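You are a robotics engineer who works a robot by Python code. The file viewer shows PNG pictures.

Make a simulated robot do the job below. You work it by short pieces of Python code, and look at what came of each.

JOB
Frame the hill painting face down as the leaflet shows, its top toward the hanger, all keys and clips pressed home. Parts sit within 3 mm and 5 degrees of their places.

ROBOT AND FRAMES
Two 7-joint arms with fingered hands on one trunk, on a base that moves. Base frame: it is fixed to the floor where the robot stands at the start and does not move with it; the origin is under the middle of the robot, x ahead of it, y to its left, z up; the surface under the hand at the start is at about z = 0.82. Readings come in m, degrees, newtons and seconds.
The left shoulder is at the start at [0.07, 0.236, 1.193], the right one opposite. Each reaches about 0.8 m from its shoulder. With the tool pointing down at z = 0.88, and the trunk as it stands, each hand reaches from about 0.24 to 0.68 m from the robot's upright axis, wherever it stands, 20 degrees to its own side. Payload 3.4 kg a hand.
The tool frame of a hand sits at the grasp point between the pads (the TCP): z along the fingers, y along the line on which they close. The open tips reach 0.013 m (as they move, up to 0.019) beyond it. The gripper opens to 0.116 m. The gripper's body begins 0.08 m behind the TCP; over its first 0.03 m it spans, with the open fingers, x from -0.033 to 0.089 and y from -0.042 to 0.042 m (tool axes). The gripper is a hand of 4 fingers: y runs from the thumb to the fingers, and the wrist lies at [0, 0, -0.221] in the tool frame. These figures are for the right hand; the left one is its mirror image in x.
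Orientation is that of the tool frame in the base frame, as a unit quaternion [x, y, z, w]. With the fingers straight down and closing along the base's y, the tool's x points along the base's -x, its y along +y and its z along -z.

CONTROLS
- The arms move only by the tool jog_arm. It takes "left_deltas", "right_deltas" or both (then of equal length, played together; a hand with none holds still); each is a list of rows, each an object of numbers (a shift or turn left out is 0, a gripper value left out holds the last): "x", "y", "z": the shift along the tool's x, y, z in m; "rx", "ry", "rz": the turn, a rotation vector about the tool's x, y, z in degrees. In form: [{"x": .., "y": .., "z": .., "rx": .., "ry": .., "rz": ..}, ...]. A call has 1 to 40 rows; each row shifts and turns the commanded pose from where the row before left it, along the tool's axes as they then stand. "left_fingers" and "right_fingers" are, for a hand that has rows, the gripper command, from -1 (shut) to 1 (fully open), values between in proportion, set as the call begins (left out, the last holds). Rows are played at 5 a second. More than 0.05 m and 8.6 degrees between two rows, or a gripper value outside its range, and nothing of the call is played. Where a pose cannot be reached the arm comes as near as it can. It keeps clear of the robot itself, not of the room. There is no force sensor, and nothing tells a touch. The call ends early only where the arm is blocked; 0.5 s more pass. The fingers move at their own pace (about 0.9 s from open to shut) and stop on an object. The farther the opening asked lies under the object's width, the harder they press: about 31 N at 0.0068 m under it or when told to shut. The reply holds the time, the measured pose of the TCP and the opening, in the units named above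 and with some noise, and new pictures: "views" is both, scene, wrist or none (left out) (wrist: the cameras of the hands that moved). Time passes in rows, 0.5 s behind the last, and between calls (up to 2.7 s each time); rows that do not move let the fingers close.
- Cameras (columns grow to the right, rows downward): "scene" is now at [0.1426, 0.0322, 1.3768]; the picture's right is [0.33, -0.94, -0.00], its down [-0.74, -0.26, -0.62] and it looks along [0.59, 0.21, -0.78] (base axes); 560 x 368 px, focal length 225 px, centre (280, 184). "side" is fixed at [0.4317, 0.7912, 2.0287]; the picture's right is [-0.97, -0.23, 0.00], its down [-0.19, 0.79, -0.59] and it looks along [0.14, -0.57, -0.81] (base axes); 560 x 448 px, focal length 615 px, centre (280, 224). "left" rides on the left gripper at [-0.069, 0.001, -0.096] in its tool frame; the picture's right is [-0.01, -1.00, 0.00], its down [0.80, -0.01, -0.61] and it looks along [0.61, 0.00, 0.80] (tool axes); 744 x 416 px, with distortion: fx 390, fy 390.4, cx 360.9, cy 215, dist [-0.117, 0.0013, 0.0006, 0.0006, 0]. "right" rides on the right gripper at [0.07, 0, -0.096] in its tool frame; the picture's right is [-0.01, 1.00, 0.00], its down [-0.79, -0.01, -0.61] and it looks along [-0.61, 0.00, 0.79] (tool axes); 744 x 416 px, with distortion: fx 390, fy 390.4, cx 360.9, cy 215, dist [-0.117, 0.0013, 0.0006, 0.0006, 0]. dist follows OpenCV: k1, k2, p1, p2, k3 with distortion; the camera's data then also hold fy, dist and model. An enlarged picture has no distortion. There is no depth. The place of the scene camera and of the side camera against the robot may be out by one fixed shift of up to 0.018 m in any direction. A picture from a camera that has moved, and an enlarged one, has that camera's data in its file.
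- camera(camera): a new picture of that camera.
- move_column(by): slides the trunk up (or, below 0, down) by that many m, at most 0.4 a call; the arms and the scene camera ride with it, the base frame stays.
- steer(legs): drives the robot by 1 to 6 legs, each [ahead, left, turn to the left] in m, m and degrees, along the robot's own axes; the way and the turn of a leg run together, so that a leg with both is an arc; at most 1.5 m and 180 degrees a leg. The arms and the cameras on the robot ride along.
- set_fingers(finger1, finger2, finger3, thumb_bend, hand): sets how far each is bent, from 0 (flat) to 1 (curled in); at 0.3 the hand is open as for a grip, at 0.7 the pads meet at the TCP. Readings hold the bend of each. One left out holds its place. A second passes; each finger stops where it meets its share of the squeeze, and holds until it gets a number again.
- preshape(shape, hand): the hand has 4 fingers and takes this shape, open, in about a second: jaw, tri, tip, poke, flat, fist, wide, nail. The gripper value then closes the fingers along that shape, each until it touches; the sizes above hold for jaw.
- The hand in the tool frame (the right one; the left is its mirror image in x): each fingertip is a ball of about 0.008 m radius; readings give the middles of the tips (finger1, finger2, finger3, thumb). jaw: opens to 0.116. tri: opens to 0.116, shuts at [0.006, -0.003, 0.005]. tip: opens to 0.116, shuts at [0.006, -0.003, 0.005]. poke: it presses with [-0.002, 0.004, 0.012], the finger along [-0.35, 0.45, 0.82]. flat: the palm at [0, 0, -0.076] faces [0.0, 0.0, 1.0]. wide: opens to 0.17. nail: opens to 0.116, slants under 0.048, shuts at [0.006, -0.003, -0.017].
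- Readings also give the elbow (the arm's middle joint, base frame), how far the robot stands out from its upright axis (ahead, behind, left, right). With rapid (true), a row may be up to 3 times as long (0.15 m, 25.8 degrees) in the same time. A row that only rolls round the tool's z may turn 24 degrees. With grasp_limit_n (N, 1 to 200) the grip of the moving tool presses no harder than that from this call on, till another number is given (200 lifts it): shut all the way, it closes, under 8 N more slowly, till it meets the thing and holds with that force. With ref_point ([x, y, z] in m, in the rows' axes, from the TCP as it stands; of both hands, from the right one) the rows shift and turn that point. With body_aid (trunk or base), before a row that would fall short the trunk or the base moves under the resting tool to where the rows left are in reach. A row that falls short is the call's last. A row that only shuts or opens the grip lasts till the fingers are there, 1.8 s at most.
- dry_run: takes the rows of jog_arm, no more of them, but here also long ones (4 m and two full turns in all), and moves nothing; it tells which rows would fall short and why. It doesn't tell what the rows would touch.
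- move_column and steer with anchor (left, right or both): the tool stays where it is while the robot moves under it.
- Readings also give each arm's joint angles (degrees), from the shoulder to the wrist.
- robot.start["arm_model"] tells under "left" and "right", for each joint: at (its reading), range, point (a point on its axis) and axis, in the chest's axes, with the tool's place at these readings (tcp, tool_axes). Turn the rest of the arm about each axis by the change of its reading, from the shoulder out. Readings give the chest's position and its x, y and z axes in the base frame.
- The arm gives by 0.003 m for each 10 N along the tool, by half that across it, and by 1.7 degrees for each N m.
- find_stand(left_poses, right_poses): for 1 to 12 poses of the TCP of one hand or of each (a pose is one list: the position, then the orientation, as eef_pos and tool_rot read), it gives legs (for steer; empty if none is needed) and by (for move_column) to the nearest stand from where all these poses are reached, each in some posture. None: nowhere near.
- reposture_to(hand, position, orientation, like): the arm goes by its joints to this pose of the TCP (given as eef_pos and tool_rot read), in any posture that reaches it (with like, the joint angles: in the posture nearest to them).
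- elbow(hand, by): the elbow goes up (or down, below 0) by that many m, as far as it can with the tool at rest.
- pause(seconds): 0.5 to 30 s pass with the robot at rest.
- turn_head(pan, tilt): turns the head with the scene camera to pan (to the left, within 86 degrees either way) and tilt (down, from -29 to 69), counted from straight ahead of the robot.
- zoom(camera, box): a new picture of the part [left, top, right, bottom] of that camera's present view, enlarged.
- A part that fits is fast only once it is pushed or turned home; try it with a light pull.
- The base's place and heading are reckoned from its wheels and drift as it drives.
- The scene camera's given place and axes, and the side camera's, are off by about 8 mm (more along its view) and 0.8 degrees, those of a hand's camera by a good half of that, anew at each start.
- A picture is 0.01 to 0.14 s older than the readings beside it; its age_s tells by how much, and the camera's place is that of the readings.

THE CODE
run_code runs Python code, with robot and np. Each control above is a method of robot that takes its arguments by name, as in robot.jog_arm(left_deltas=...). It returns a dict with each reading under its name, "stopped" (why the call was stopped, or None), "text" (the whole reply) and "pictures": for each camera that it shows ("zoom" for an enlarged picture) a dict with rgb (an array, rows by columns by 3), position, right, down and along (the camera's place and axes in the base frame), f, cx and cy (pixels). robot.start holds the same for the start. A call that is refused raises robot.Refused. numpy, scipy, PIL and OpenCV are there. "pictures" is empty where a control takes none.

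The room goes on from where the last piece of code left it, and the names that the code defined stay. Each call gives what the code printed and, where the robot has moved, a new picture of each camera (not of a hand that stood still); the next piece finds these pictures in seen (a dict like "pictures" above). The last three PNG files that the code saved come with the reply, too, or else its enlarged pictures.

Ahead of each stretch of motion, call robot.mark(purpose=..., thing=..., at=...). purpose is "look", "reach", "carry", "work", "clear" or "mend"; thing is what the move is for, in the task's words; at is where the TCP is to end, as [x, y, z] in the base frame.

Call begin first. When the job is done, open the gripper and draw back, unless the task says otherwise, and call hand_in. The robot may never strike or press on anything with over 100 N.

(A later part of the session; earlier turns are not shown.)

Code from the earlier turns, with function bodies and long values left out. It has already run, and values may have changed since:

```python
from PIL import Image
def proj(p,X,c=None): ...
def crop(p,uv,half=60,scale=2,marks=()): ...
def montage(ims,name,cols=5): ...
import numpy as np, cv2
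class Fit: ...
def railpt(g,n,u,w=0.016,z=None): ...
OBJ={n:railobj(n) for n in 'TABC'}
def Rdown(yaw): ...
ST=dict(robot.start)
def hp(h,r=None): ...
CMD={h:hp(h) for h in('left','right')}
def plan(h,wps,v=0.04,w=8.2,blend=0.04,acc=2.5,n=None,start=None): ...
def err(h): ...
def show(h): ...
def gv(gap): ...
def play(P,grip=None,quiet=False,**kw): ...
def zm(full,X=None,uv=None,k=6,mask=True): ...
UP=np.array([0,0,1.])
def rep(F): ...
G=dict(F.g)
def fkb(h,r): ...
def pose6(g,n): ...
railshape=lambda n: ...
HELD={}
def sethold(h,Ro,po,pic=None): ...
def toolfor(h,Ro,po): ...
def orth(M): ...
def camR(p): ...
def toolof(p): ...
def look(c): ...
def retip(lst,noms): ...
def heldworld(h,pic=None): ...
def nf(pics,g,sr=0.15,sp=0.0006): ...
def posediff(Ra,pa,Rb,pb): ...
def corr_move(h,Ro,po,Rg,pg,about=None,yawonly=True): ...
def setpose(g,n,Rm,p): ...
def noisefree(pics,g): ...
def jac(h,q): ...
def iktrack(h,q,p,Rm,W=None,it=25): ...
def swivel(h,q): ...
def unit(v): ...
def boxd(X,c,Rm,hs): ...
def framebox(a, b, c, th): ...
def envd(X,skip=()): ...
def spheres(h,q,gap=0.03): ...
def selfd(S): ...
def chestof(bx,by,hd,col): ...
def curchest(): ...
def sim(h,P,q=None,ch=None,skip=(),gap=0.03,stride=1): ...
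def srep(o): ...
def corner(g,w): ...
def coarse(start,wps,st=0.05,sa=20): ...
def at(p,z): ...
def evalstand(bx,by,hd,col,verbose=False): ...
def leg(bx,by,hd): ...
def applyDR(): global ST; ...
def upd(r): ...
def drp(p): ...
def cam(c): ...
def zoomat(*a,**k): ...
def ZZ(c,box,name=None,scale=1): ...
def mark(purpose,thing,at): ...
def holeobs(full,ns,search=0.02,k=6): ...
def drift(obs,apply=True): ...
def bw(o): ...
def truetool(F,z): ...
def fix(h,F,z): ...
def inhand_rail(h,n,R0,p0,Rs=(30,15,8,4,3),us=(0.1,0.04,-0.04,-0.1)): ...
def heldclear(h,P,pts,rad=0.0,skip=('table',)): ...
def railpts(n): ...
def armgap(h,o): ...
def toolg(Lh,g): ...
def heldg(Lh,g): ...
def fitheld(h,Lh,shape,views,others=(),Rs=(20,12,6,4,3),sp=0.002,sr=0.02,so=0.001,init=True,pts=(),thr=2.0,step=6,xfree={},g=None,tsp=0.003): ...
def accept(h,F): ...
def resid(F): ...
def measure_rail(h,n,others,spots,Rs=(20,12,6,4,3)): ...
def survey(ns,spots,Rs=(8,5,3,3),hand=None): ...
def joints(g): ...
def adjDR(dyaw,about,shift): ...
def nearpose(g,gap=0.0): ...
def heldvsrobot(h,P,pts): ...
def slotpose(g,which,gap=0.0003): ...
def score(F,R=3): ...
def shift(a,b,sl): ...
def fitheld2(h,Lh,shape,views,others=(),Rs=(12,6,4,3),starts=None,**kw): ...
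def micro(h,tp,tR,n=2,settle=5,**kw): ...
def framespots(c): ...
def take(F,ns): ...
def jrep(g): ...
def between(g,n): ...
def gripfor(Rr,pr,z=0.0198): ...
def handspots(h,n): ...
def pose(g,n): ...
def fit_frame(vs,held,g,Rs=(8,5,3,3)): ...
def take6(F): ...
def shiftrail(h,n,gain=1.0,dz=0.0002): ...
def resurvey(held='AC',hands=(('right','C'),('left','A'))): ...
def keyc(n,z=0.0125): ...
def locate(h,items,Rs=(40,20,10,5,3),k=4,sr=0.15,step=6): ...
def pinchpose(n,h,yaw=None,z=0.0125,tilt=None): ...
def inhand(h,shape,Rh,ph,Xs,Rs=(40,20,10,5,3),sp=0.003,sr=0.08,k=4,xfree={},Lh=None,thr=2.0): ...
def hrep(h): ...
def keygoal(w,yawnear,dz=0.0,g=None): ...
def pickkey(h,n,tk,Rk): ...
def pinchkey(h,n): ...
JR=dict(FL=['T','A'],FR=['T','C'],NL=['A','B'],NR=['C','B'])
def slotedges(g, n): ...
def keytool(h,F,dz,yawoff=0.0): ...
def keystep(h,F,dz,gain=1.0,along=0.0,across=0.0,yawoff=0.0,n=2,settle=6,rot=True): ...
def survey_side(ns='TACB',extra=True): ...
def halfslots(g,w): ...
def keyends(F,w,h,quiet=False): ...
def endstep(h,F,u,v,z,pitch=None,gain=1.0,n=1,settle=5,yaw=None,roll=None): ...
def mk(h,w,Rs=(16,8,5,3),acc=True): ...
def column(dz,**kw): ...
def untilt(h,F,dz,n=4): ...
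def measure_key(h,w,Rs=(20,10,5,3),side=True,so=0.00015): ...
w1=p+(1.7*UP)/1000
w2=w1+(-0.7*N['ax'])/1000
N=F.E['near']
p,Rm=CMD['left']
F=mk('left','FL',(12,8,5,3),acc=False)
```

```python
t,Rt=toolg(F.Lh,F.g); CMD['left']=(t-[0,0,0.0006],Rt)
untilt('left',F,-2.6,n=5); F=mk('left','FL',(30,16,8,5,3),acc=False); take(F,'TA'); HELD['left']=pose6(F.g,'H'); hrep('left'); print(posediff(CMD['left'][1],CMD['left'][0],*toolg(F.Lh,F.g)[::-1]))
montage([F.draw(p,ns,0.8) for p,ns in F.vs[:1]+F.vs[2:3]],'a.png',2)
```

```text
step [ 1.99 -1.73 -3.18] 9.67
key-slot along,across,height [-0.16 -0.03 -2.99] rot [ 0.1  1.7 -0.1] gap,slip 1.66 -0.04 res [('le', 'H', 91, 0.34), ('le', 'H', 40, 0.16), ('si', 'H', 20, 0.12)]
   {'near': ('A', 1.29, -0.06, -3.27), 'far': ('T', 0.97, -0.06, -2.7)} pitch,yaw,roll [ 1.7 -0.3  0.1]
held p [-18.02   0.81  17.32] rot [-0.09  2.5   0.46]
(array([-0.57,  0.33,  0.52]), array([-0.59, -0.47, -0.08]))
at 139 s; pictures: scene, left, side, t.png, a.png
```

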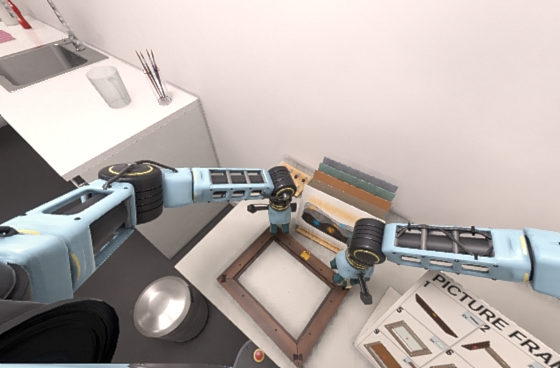

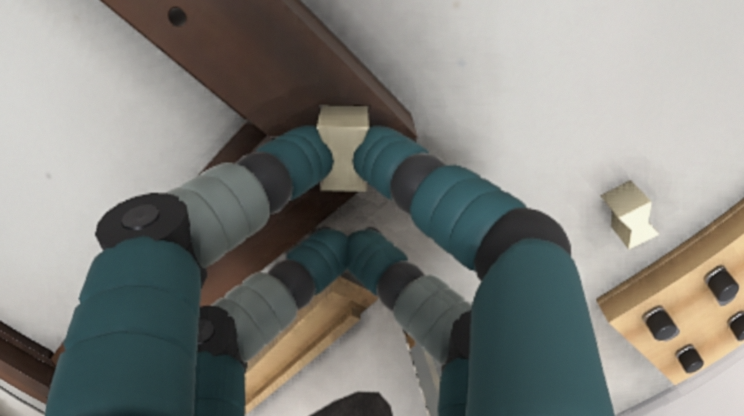

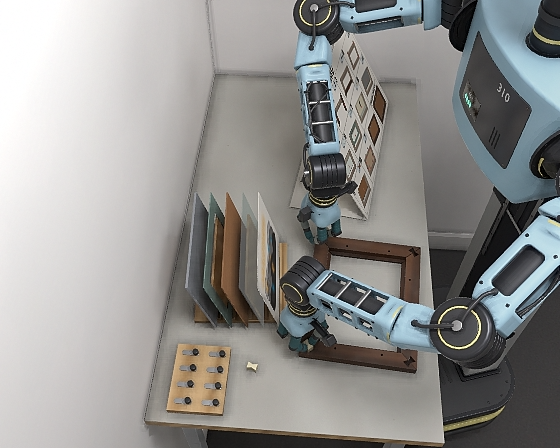

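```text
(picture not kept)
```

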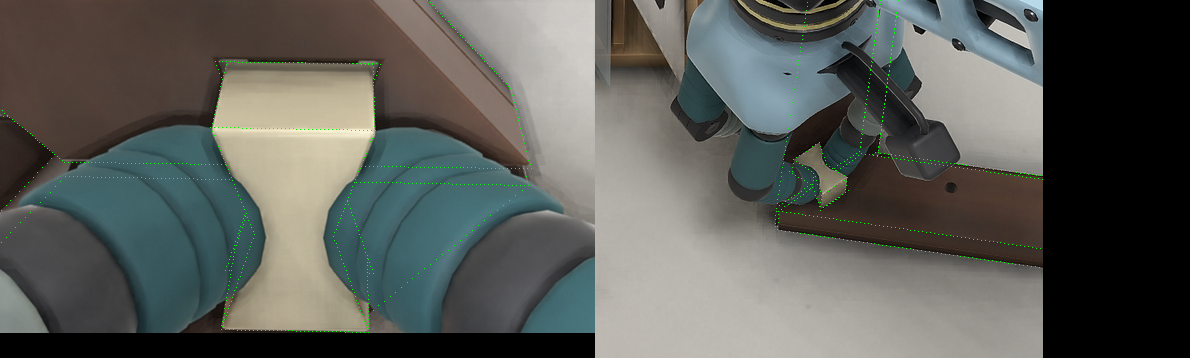

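```python
t,Rt=toolg(F.Lh,F.g); CMD['left']=(t-[0,0,0.0004],Rt); p,Rm=CMD['left']; Rk1,pk1=F.Rk,F.pk
play({'left':[(p+[0,0,0.0007],Rm),(p+[0,0,0.001],Rm),(p+[0,0,0.001],Rm),(p+[0,0,0.006],Rm),(p+[0,0,0.014],Rm),(p+[0,0,0.018],Rm)]+[(p+[0,0,0.018],Rm)]*2},{'left':gv(0.022)})
def keyinslot(h,n,w,z0s=(-0.003,-0.008,-0.0125)):
    Lh=look(h); c=corner(G,w); ns=JR[w]; vs=[(zm(Lh,c,k=4),[n]+ns),(zm(Lh,c,k=1.6),[n]+ns),(zm(look('side'),c),[n]+ns),(zm(look('scene'),c),[n]+ns)]
    D=look('side'); vs+=[(zm(D,railpt(G,r_,u)),[r_]) for r_ in ns for u in(-0.06,0.06)]
    g=dict(G); xf=nf([v[0] for v in vs],g,0.3,0.003)
    for i in range(3): g[f"n{Lh['pid']}_{i+3}"]=(CMD[h][0]-Lh['tcp'])[i]
    F=Fit(g,{**xf,**{r_+a:0.001*(8 if a=='t' else 1) for r_ in ns for a in 'xyt'}},OBJ,[(p,[x for x in m if x!=n]) for p,m in vs]); F.run((25,12,6,3)); g0=F.g; best=None; J=joints(g0)[w]
    for z0 in z0s:
        g=dict(g0); g[n+'x'],g[n+'y'],g[n+'t'],g[n+'z'],g[n+'r'],g[n+'p']=J['c'][0],J['c'][1],J['ax'],G['H']+z0,0.,0.
        F=Fit(g,{n+'x':0.0005,n+'y':0.0005,n+'t':0.03,n+'z':0.004,n+'r':0.03,n+'p':0.03},OBJ,[(p,[n]) for p,m in vs[:4]]); 
        for p,_ in F.views: p['occ']=ns
        F.run((25,12,6,3)); F.sc=score(F)
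        if best is None or F.sc>best.sc: best=F
    F=best; F.vs=vs; F.Lh=Lh; g=F.g; print('key top above rail mm',round((g[n+'z']+G['kH']-G['H'])*1000,2),'tilt',np.degrees([g[n+'r'],g[n+'p']]).round(1),'gap,slip',J['gap'],J['slip'],resid(F)); return F
F=keyinslot('left','K1','FL'); montage([F.draw(p,ns,0.8) for p,ns in F.vs[:1]+F.vs[2:3]],'a.png',2)
```

```text
left t 141.5 p [0.5269 0.2275 0.8696] err mm [ 0.7 -0.8 -2.2] deg [ 0.24 -0.06 -0.1 ] gap 0.0236 q [56.3, 31.0, -86.3, 81.3, -117.8, 73.5, 76.8] elb [0.261 0.328 1.198] chest [ 0.1752 -0.1115  1.3333]
key top above rail mm 3.47 tilt [ 0.3 -0.8] gap,slip 1.5 0.1 [('le', 'K1', 146, 0.28), ('le', 'K1', 51, 0.36), ('si', 'K1', 28, 0.17)]
at 142 s; pictures: scene, left, side, t.png, a.png
```

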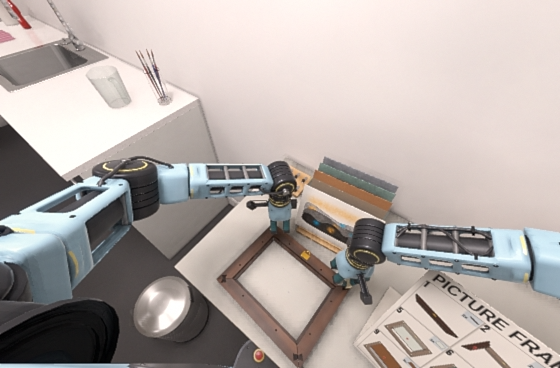

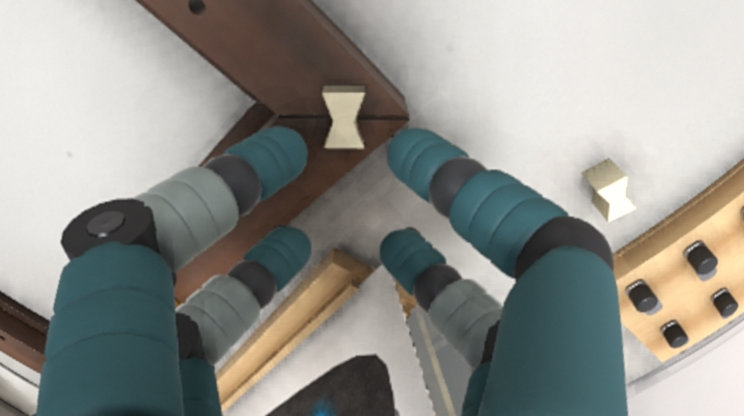

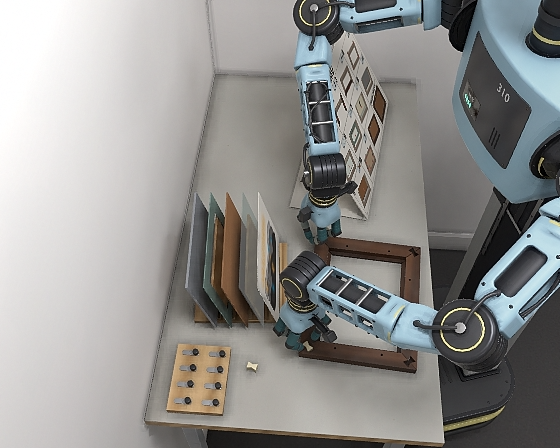

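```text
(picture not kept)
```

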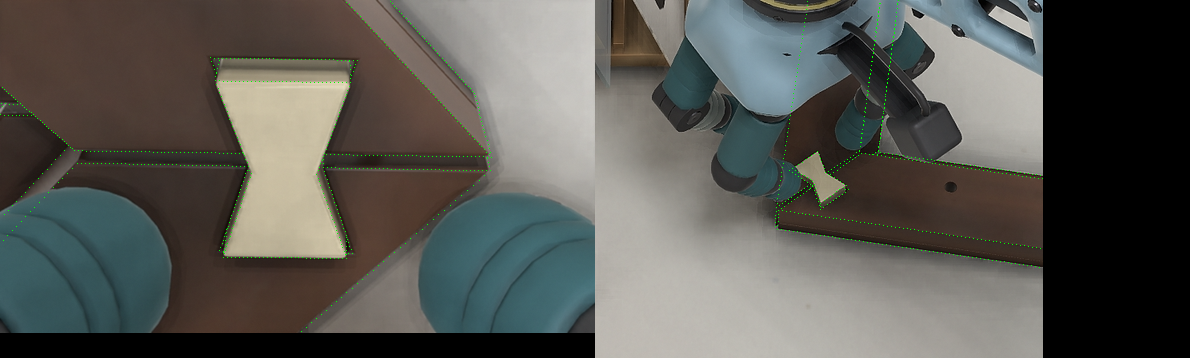

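```python
def takekey(F,n):
    for a in 'xytzrp': G[n+a]=F.g[n+a]
takekey(F,'K1'); take(F,'TA'); fix('left',F,F.vs[0][0])
FC=lambda:(corner(G,'FL')+corner(G,'NR'))/2
def presspose(h,X,Rm,ztip=0.0143):
    """tool pose that puts the near fingertip on the frame's inner side on X"""
    T=np.array(ST[h+'_fingertips']); y=(T[0,1]-T[3,1])/2; sx=0.019 if h=='right' else -0.019; sy=1 if Rm[:,1]@(FC()-X)>0 else -1
    return X-Rm@np.array([sx,sy*(y+0.0005),ztip])
top=np.array([G['K1x'],G['K1y'],G['zt']+G['K1z']+G['kH']]); Rm=Rdown(np.degrees(np.arctan2(CMD['left'][1][1,1],CMD['left'][1][0,1]))-90); tp=presspose('left',top,Rm)
P=plan('left',[(tp+[0,0,0.008],Rm),(tp+[0,0,0.002],Rm)],v=0.012,blend=0.005); P+=[(tp-[0,0,d],Rm) for d in(0,0.002,0.004,0.006,0.007,0.007,0.007)]; print(srep(sim('left',P,gap=0.022)))
mark('work','key',tp); play({'left':P}); print(ST['left_fingertips'])
z=zm(look('left'),top,k=3); z2=zm(look('side'),top); montage([Image.fromarray(z['rgb']),crop(z2,proj(z2,top)[0],80,2.6)],'a.png',2)
```

```text
true-cmd [ 0.87 -0.26 -1.07] [ 0.52 -0.11  0.14] true-reading [0.17 0.5  1.18] [ 0.28 -0.04  0.24]
({'e': 0.0, 'lim': 41.825, 'sP': 0.021, 'sGl': 0.049, 'sBk': 0.069, 'table': 0.053}, [55.0, 29.0, -86.0, 74.0, -116.0, 70.0, 72.0])
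left t 144.2 p [0.5386 0.2395 0.8555] err mm [ 0.3 -2.3  4.6] deg [-0.23  1.06 -0.24] gap 0.0234 q [55.6, 28.3, -85.6, 73.0, -115.8, 70.9, 71.1] elb [0.27  0.319 1.193] chest [ 0.1736 -0.1133  1.3338]
[[-0.0195, 0.0178, 0.0044], [0.0196, 0.019, 0.0044], [0.0191, -0.0185, 0.0038], [-0.019, -0.0187, 0.0049]]
at 144 s; pictures: scene, left, side, t.png, a.png
```

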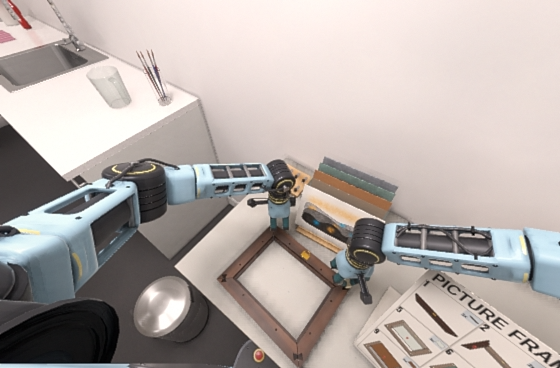

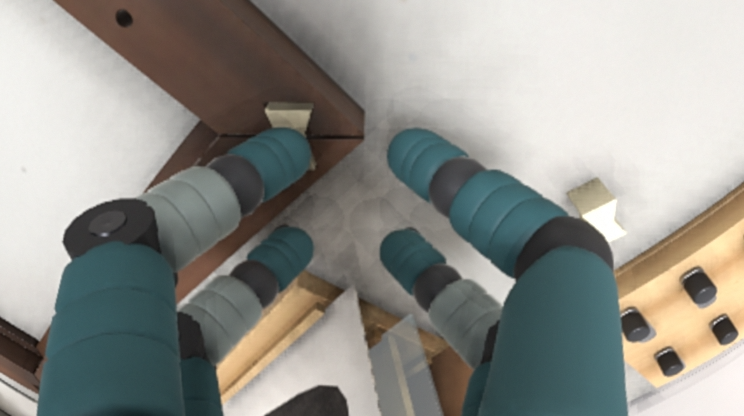

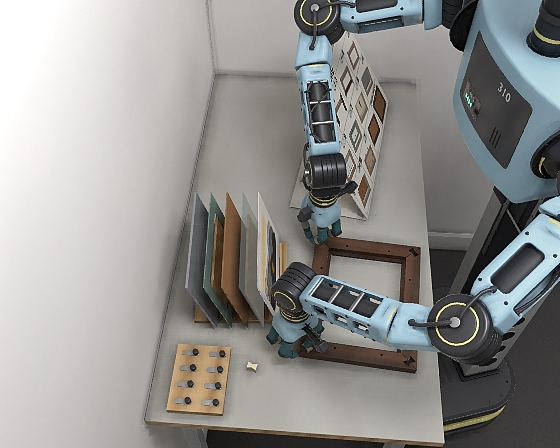

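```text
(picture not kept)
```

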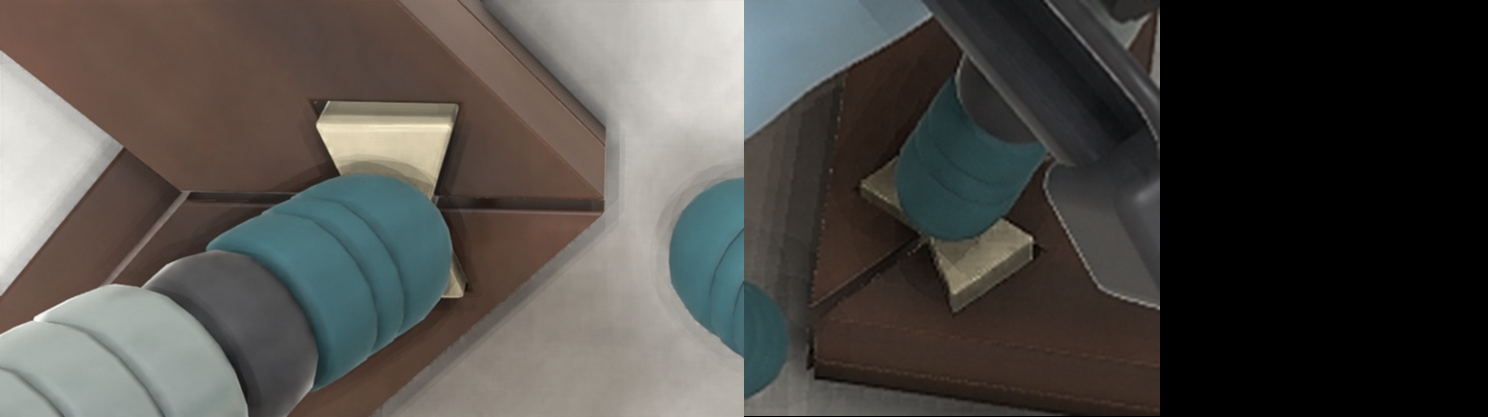

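```python
def keyheight(h,n,w,**k):
    keep=CMD[h]; CMD[h]=hp(h); F=keyinslot(h,n,w,**k); CMD[h]=keep; return F
F=keyheight('left','K1','FL',z0s=(-0.0125,-0.0145))
p,Rm=CMD['left']; play({'left':[(p-[0,0,d],Rm) for d in(0.002,0.004,0.006,0.006,0.006)]}); print(ST['left_fingertips'])
F=keyheight('left','K1','FL',z0s=(-0.0125,-0.0145,-0.016)); montage([F.draw(p,ns,0.8) for p,ns in F.vs[:1]+F.vs[2:3]],'a.png',2)
```

```text
key top above rail mm 2.89 tilt [ 0.9 -0.2] gap,slip 1.34 -0.04 [('le', 'K1', 75, 0.33), ('le', 'K1', 23, 0.4), ('si', 'K1', 12, 0.17), ('sc', 'K1', 2, 0.48)]
left t 145.6 p [0.5372 0.2378 0.8534] err mm [-1.  -4.   8.5] deg [-0.22  1.42 -0.38] gap 0.0234 q [55.6, 27.5, -85.5, 71.7, -115.3, 71.2, 70.3] elb [0.271 0.316 1.19 ] chest [ 0.1726 -0.1145  1.3332]
[[-0.0189, 0.0172, 0.0045], [0.0196, 0.019, 0.0044], [0.0191, -0.0185, 0.0038], [-0.019, -0.0187, 0.0049]]
key top above rail mm 2.71 tilt [ 0.9 -0.4] gap,slip 1.19 0.02 [('le', 'K1', 76, 0.27), ('le', 'K1', 23, 0.26), ('si', 'K1', 12, 0.15), ('sc', 'K1', 2, 0.64)]
at 146 s; pictures: scene, side, t.png, a.png
```

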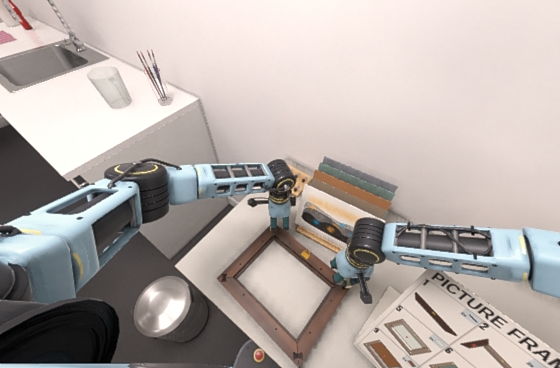

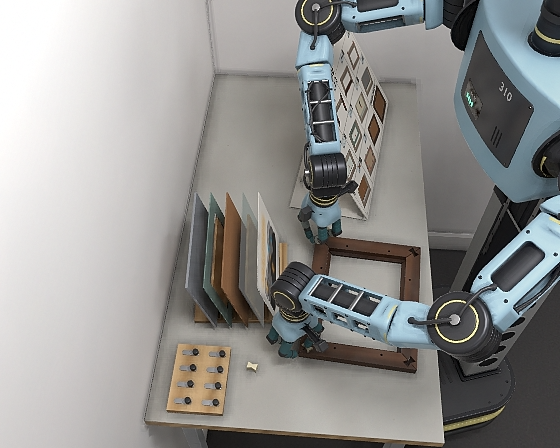

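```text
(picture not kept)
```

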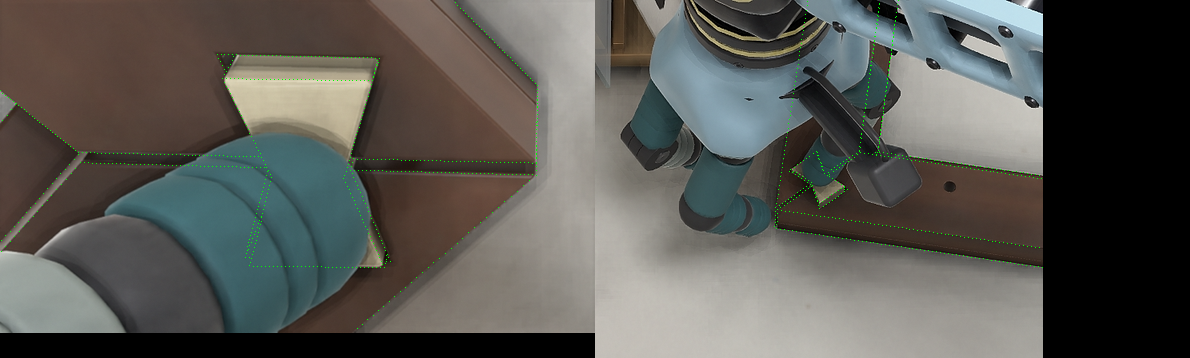

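```python
import inspect
for c in ['scene','side','left','right']:
    r=robot.camera(camera=c); 
    from PIL import Image
    globals()['im_'+c]=r['pictures'][c]['rgb']
W=Image.new('RGB',(1488,416+448))
W.paste(Image.fromarray(im_left),(0,0));W.paste(Image.fromarray(im_right),(744,0));W.paste(Image.fromarray(im_scene),(0,416));W.paste(Image.fromarray(im_side),(744,416))
W.save('all.png')
print(r['text'][:3000])
```

```text
taken
at 146 s; pictures: all.png
```

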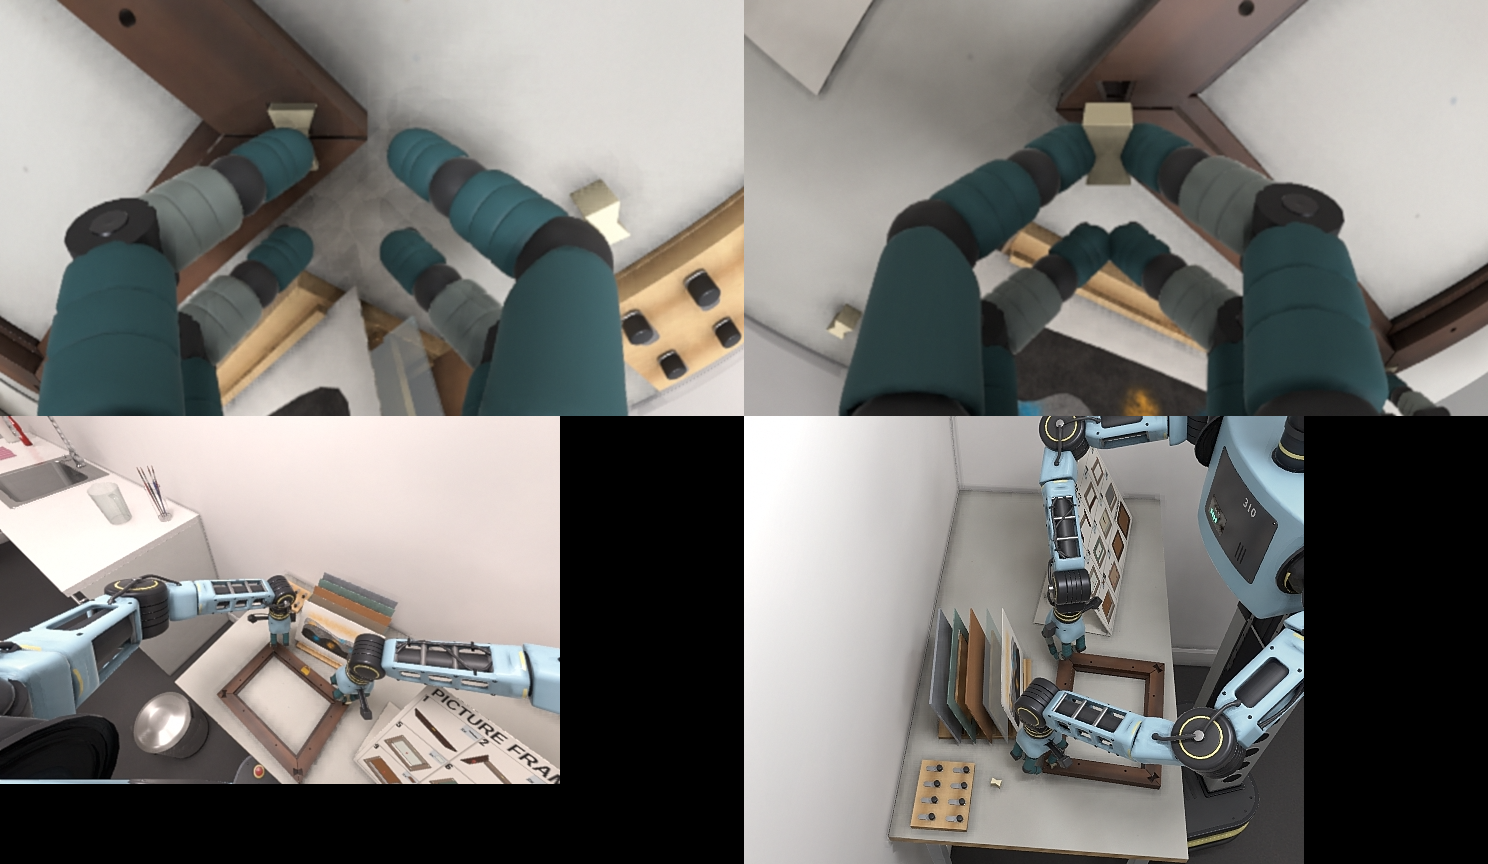

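```python
p,Rm=CMD['left']; print(CMD['left'][0],hp('left')[0])
mark('clear','key',hp('left')[0]+[0,0,0.012])
micro('left',np.array([p[0],p[1],hp('left')[0][2]+0.014]),Rm,3,4)
print(err('left'))
F=keyheight('left','K1','FL')
montage([crop(v[0]) if False else Image.fromarray(v[0]['rgb']) for v in F.vs[:4]],'m.png') if False else None
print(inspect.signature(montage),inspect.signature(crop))
Image.fromarray(F.vs[0][0]['rgb']).save('m.png')
```

```text
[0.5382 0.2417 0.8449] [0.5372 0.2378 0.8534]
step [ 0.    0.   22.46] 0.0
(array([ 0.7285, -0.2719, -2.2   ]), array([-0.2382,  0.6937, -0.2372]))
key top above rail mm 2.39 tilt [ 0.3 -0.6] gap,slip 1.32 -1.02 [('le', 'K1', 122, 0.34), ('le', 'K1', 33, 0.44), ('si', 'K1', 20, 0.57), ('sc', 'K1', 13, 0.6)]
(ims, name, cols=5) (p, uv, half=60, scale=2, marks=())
at 148 s; pictures: scene, left, side, t.png, m.png
```

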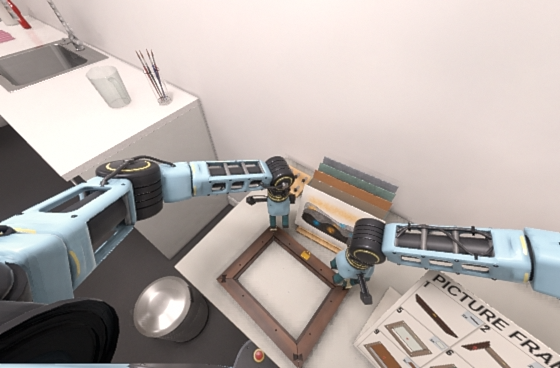

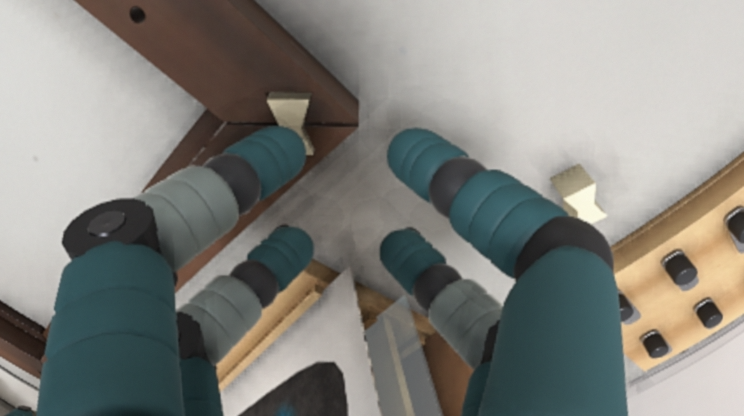

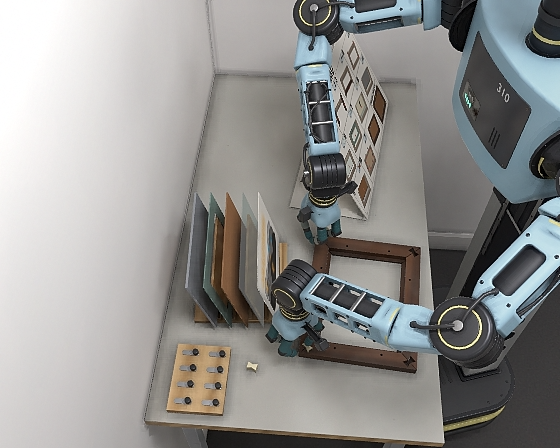

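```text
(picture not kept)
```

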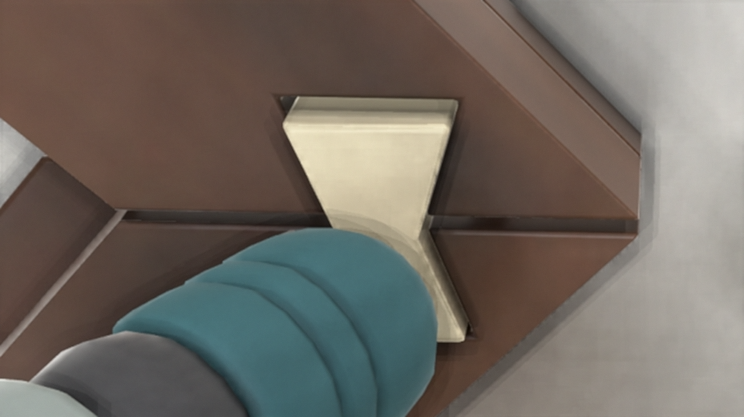

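```python
Lr=look('right'); c=corner(G,'FL'); print(proj(Lr,c))
z=zm(Lr,c+[0,0,0.0],k=6); a=Image.fromarray(z['rgb'])
z2=zm(look('side'),c); z3=zm(look('scene'),c)
W=Image.new('RGB',(1488,900)); W.paste(a,(0,0)); W.paste(Image.fromarray(z2['rgb']),(744,0)); W.paste(Image.fromarray(z3['rgb']),(0,450)); W.save('m.png')
print(z['position'],c)
```

```text
[[636.9204 367.6433]]
[ 0.4961 -0.0678  0.9806] [0.5122 0.2387 0.8402]
at 148 s; pictures: t.png, m.png
```

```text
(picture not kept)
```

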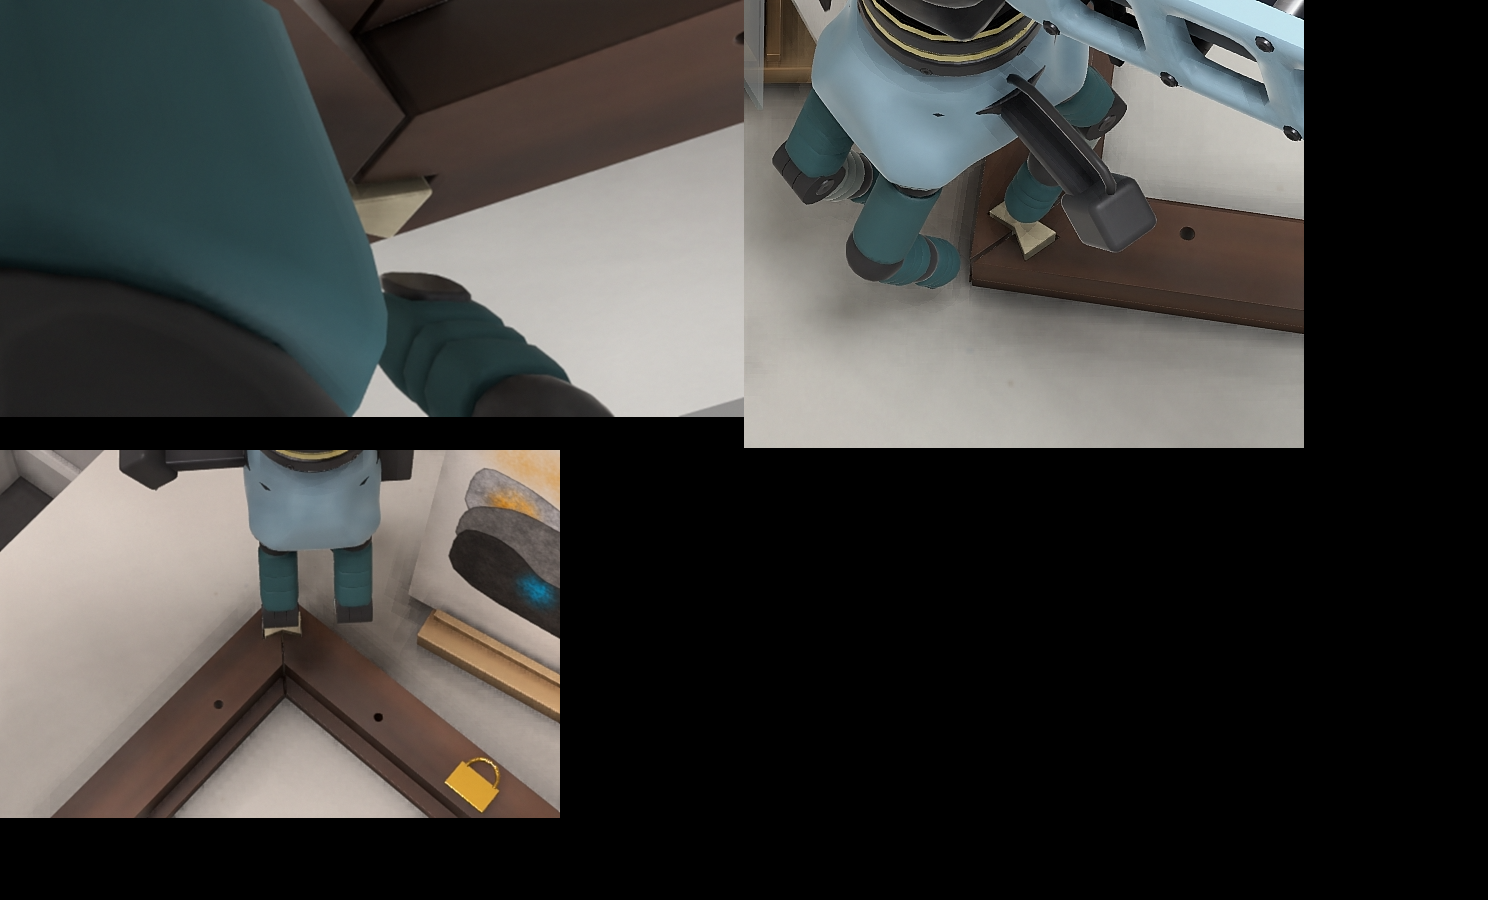

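```python
a=robot.zoom(camera='scene',box=[370,290,463,351])['pictures']['zoom']['rgb']
b=robot.zoom(camera='scene',box=[420,307,513,368])['pictures']['zoom']['rgb']
c_=robot.zoom(camera='scene',box=[467,307,560,368])['pictures']['zoom']['rgb']
W=Image.new('RGB',(1120,736)); W.paste(Image.fromarray(a),(0,0)); W.paste(Image.fromarray(b),(560,0)); W.paste(Image.fromarray(c_),(0,368)); W.resize((1680,1104),Image.LANCZOS).save('m.png')
```

```text
at 148 s; pictures: m.png
```

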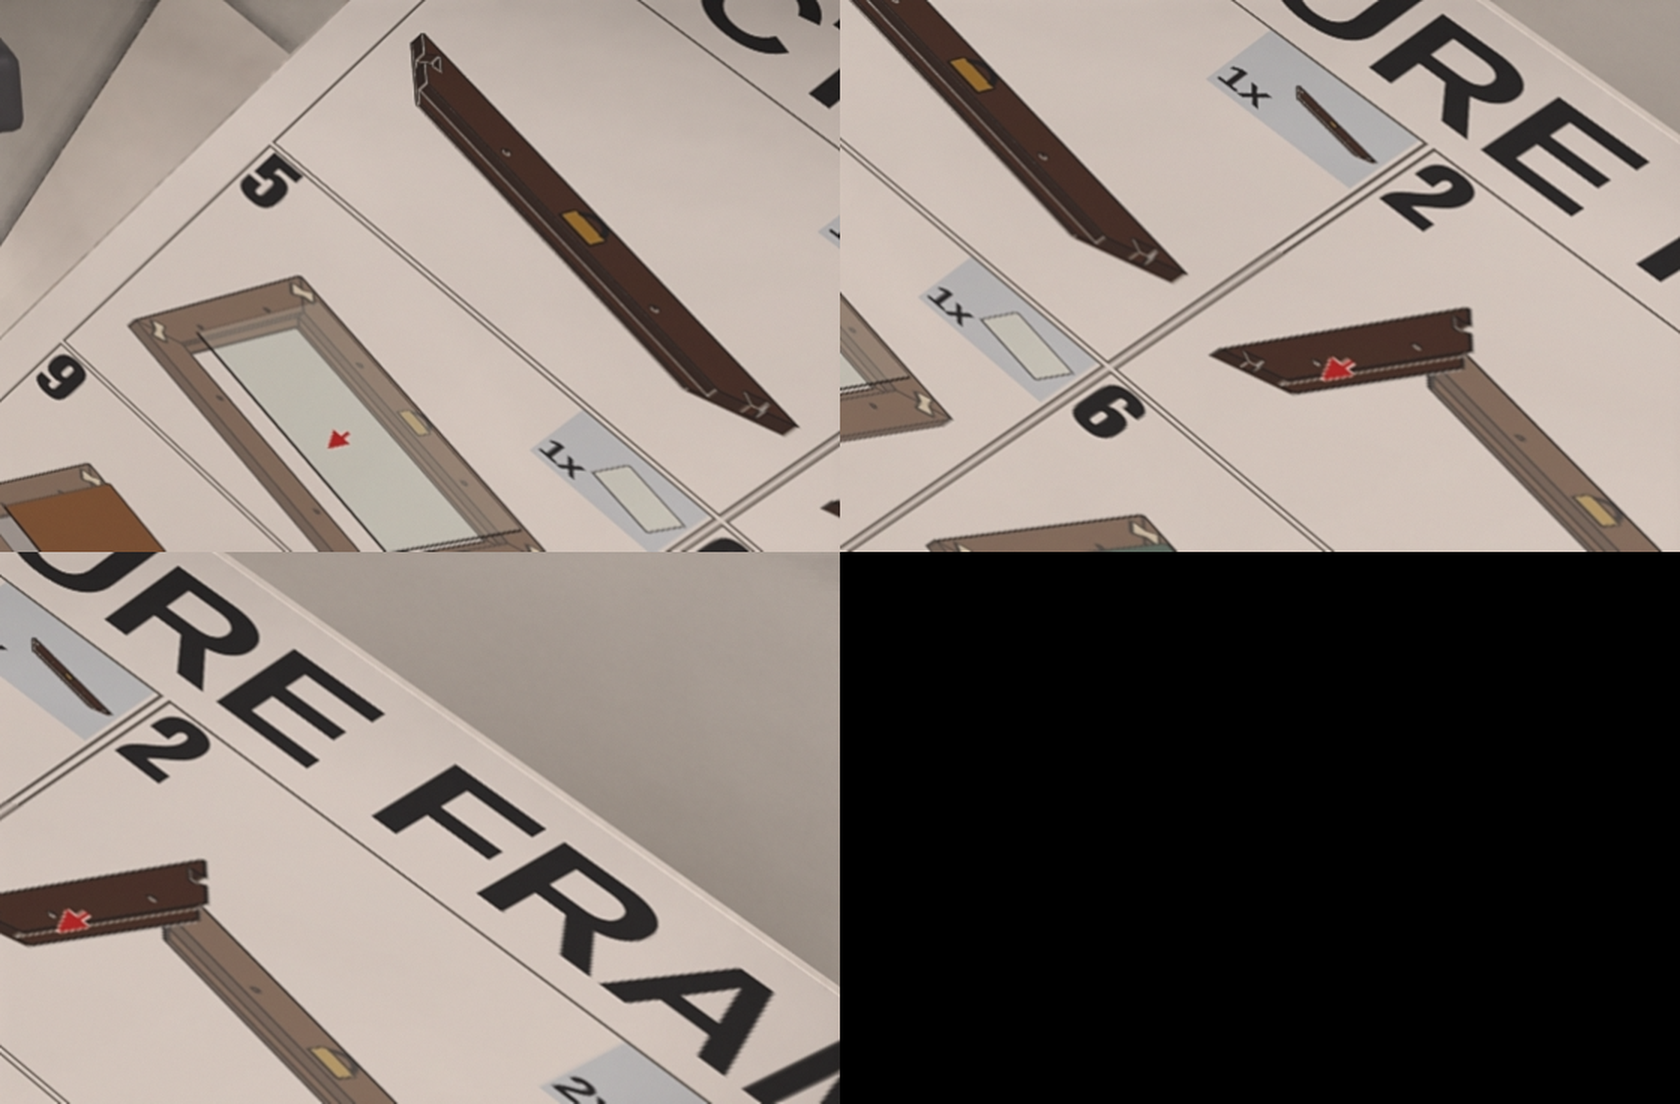

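```python
takekey(F,'K1')
tk=keyc('K1',0.0158); print(tk)
mark('reach','key',tk+[0.014,-0.012,0.0])
r=robot.preshape(shape='nail',hand='left'); upd(r); print(r['left_fingertips'],r.get('left_finger_bend'),[k for k in r if k.startswith('left')])
Rk=Rdown(np.degrees(G['K1t']))
p,Rm=CMD['left']; tp=at(tk,p[2])-Rk@[-0.019,0,0]
P=plan('left',[(tp,Rk)],n=4); play({'left':P+[P[-1]]*2},{'left':gv(0.026)})
print(ST['left_fingertips'],ST['left_opening'] if 'left_opening' in ST else '')
```

```text
[0.5123 0.2391 0.8365]
[[-0.0187, 0.0656, 0.0057], [0.0187, 0.0641, 0.0056], [0.0191, -0.0644, 0.0043], [-0.0186, -0.0654, 0.0052]] None ['left_eef_pos', 'left_tool_rot', 'left_finger_gap', 'left_shape', 'left_bend', 'left_fingertips', 'left_joint angles', 'left_elbow']
left t 150.5 p [0.5292 0.2255 0.8659] err mm [ 2.3 -1.3 -1.5] deg [-0.24  0.69  0.1 ] gap 0.0272 q [55.6, 30.9, -85.7, 80.2, -117.2, 72.5, 75.6] elb [0.26  0.324 1.197] chest [ 0.1757 -0.1114  1.3342]
[[-0.019, 0.0208, -0.018], [0.0195, 0.0209, -0.0182], [0.0186, -0.021, -0.0183], [-0.0192, -0.0209, -0.0179]]
at 150 s; pictures: scene, left, side
```

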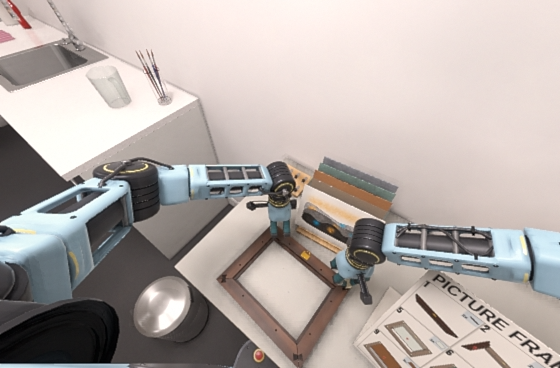

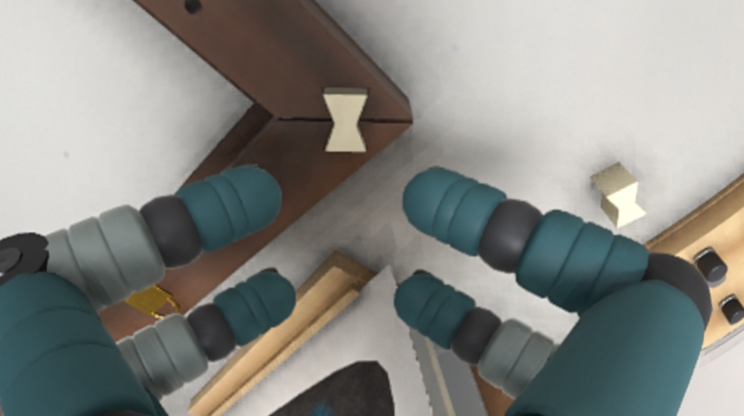

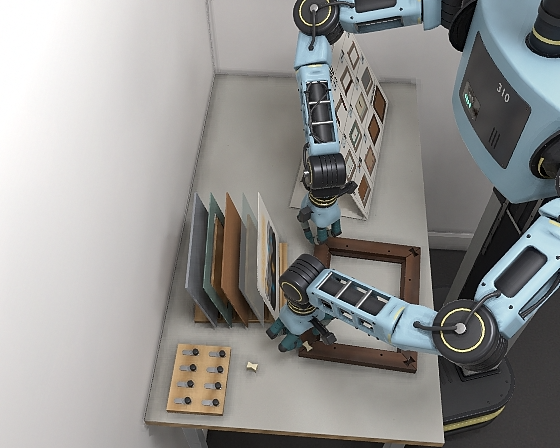

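```python
F=keyheight('left','K1','FL')
c=corner(G,'FL'); Lr=look('right')
zs=[F.vs[0][0],zm(look('side'),c+[0,0,0.02]),zm(look('scene'),c+[0,0,0.02]),zm(Lr,c+[0,0,0.02],k=4)]
W=Image.new('RGB',(1488,900)); 
for z,o in zip(zs,[(0,0),(744,0),(0,450),(744,450)]): W.paste(Image.fromarray(z['rgb']),o)
W.save('m.png')
```

```text
key top above rail mm 3.49 tilt [ 0.1 -0.9] gap,slip 0.02 0.4 [('le', 'K1', 153, 0.27), ('le', 'K1', 53, 0.35), ('si', 'K1', 27, 0.87)]
at 150 s; pictures: t.png, m.png
```

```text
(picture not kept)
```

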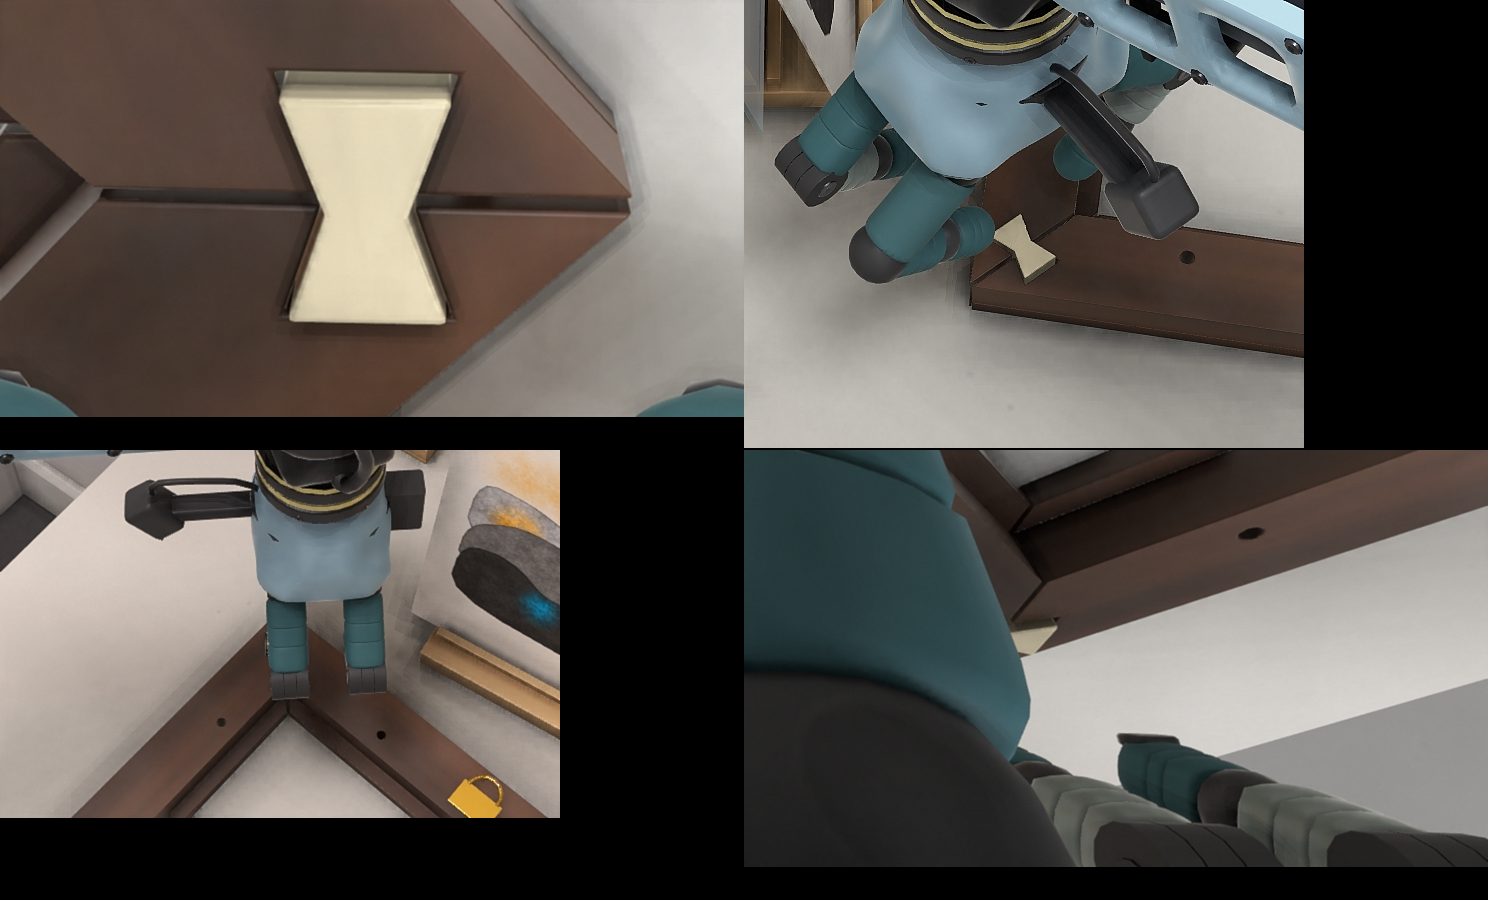

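```python
FS=survey_side()
F=locate('left',[(corner(G,'FL'),['A','T']),(railpt(G,'A',-0.048),['A'])],k=2); print(resid(F)); fix('left',F,F.vs[0][0])
c=corner(G,'FL'); Rk=CMD['left'][1]; Rk=Rdown(np.degrees(G['K1t']))
tp=at(c,0.8402-0.0087+0.002)-Rk@[-0.019,0,0]; print(tp,CMD['left'][0])
P=plan('left',[(tp,Rk)],v=0.012); play({'left':P+[P[-1]]*4})
Lr=look('right'); c=corner(G,'FL')
zs=[zm(look('left'),c,k=3),zm(look('side'),c+[0,0,0.02]),zm(look('scene'),c+[0,0,0.02]),zm(Lr,c+[0,0,0.0],k=6)]
def four(zs,name='m.png'):
    W=Image.new('RGB',(1488,450*((len(zs)+1)//2)))
    for i,z in enumerate(zs): W.paste(Image.fromarray(z['rgb'] if isinstance(z,dict) else z),(744*(i%2),450*(i//2)))
    W.save(name)
four(zs)
```

```text
{'FL': (1.13, -0.01), 'FR': (0.68, -0.79), 'NL': (0.84, -0.54), 'NR': (1.69, -1.24)}
moved [0.1, 0.1, -0.04, 0.55, 0.01, -0.02, -0.02, -0.04, -0.01, -0.01, -0.08, 0.01]
[('le', 'A', 175, 0.37), ('le', 'T', 99, 0.54), ('le', 'A', 173, 0.29)]
true-cmd [ 1.04  0.56 -1.27] [-0.12  0.68  0.19] true-reading [-1.26  1.87  0.23] [ 0.12 -0.01  0.09]
[0.5269 0.2266 0.8335] [0.5279 0.2274 0.8661]
left t 152.6 p [0.5275 0.2246 0.8346] err mm [ 0.5 -2.   1.1] deg [-0.15 -0.07 -0.52] gap 0.0256 q [52.9, 28.5, -86.8, 75.1, -118.9, 68.0, 73.9] elb [0.259 0.315 1.181] chest [ 0.1757 -0.1114  1.3342]
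at 153 s; pictures: scene, left, side, t.png, m.png
```

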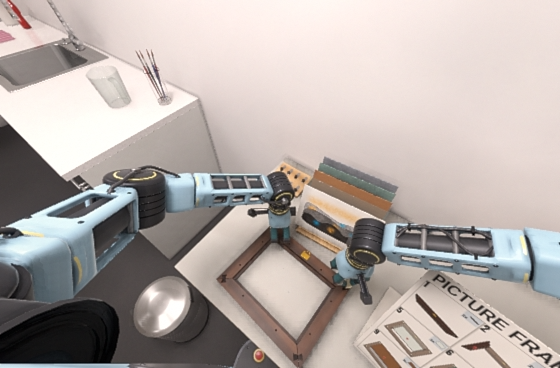

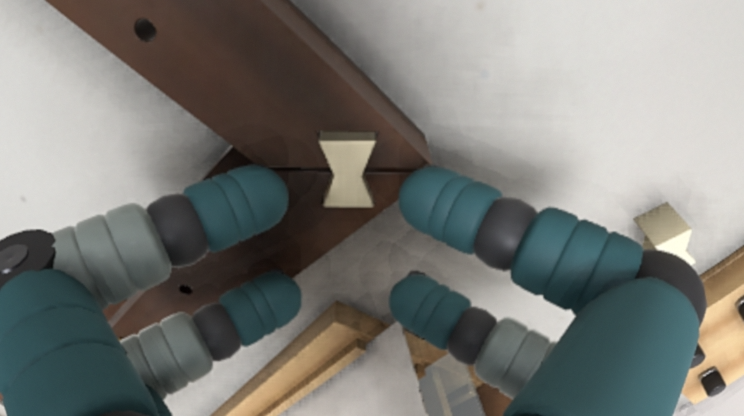

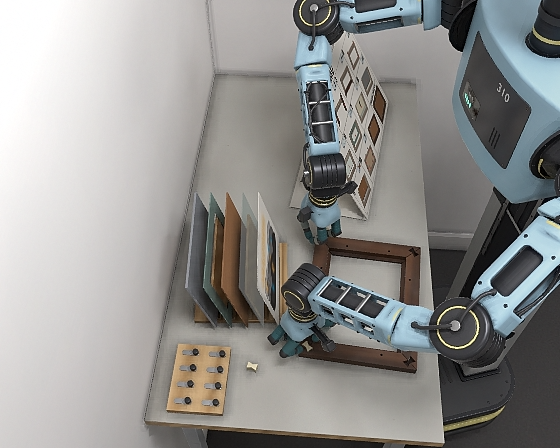

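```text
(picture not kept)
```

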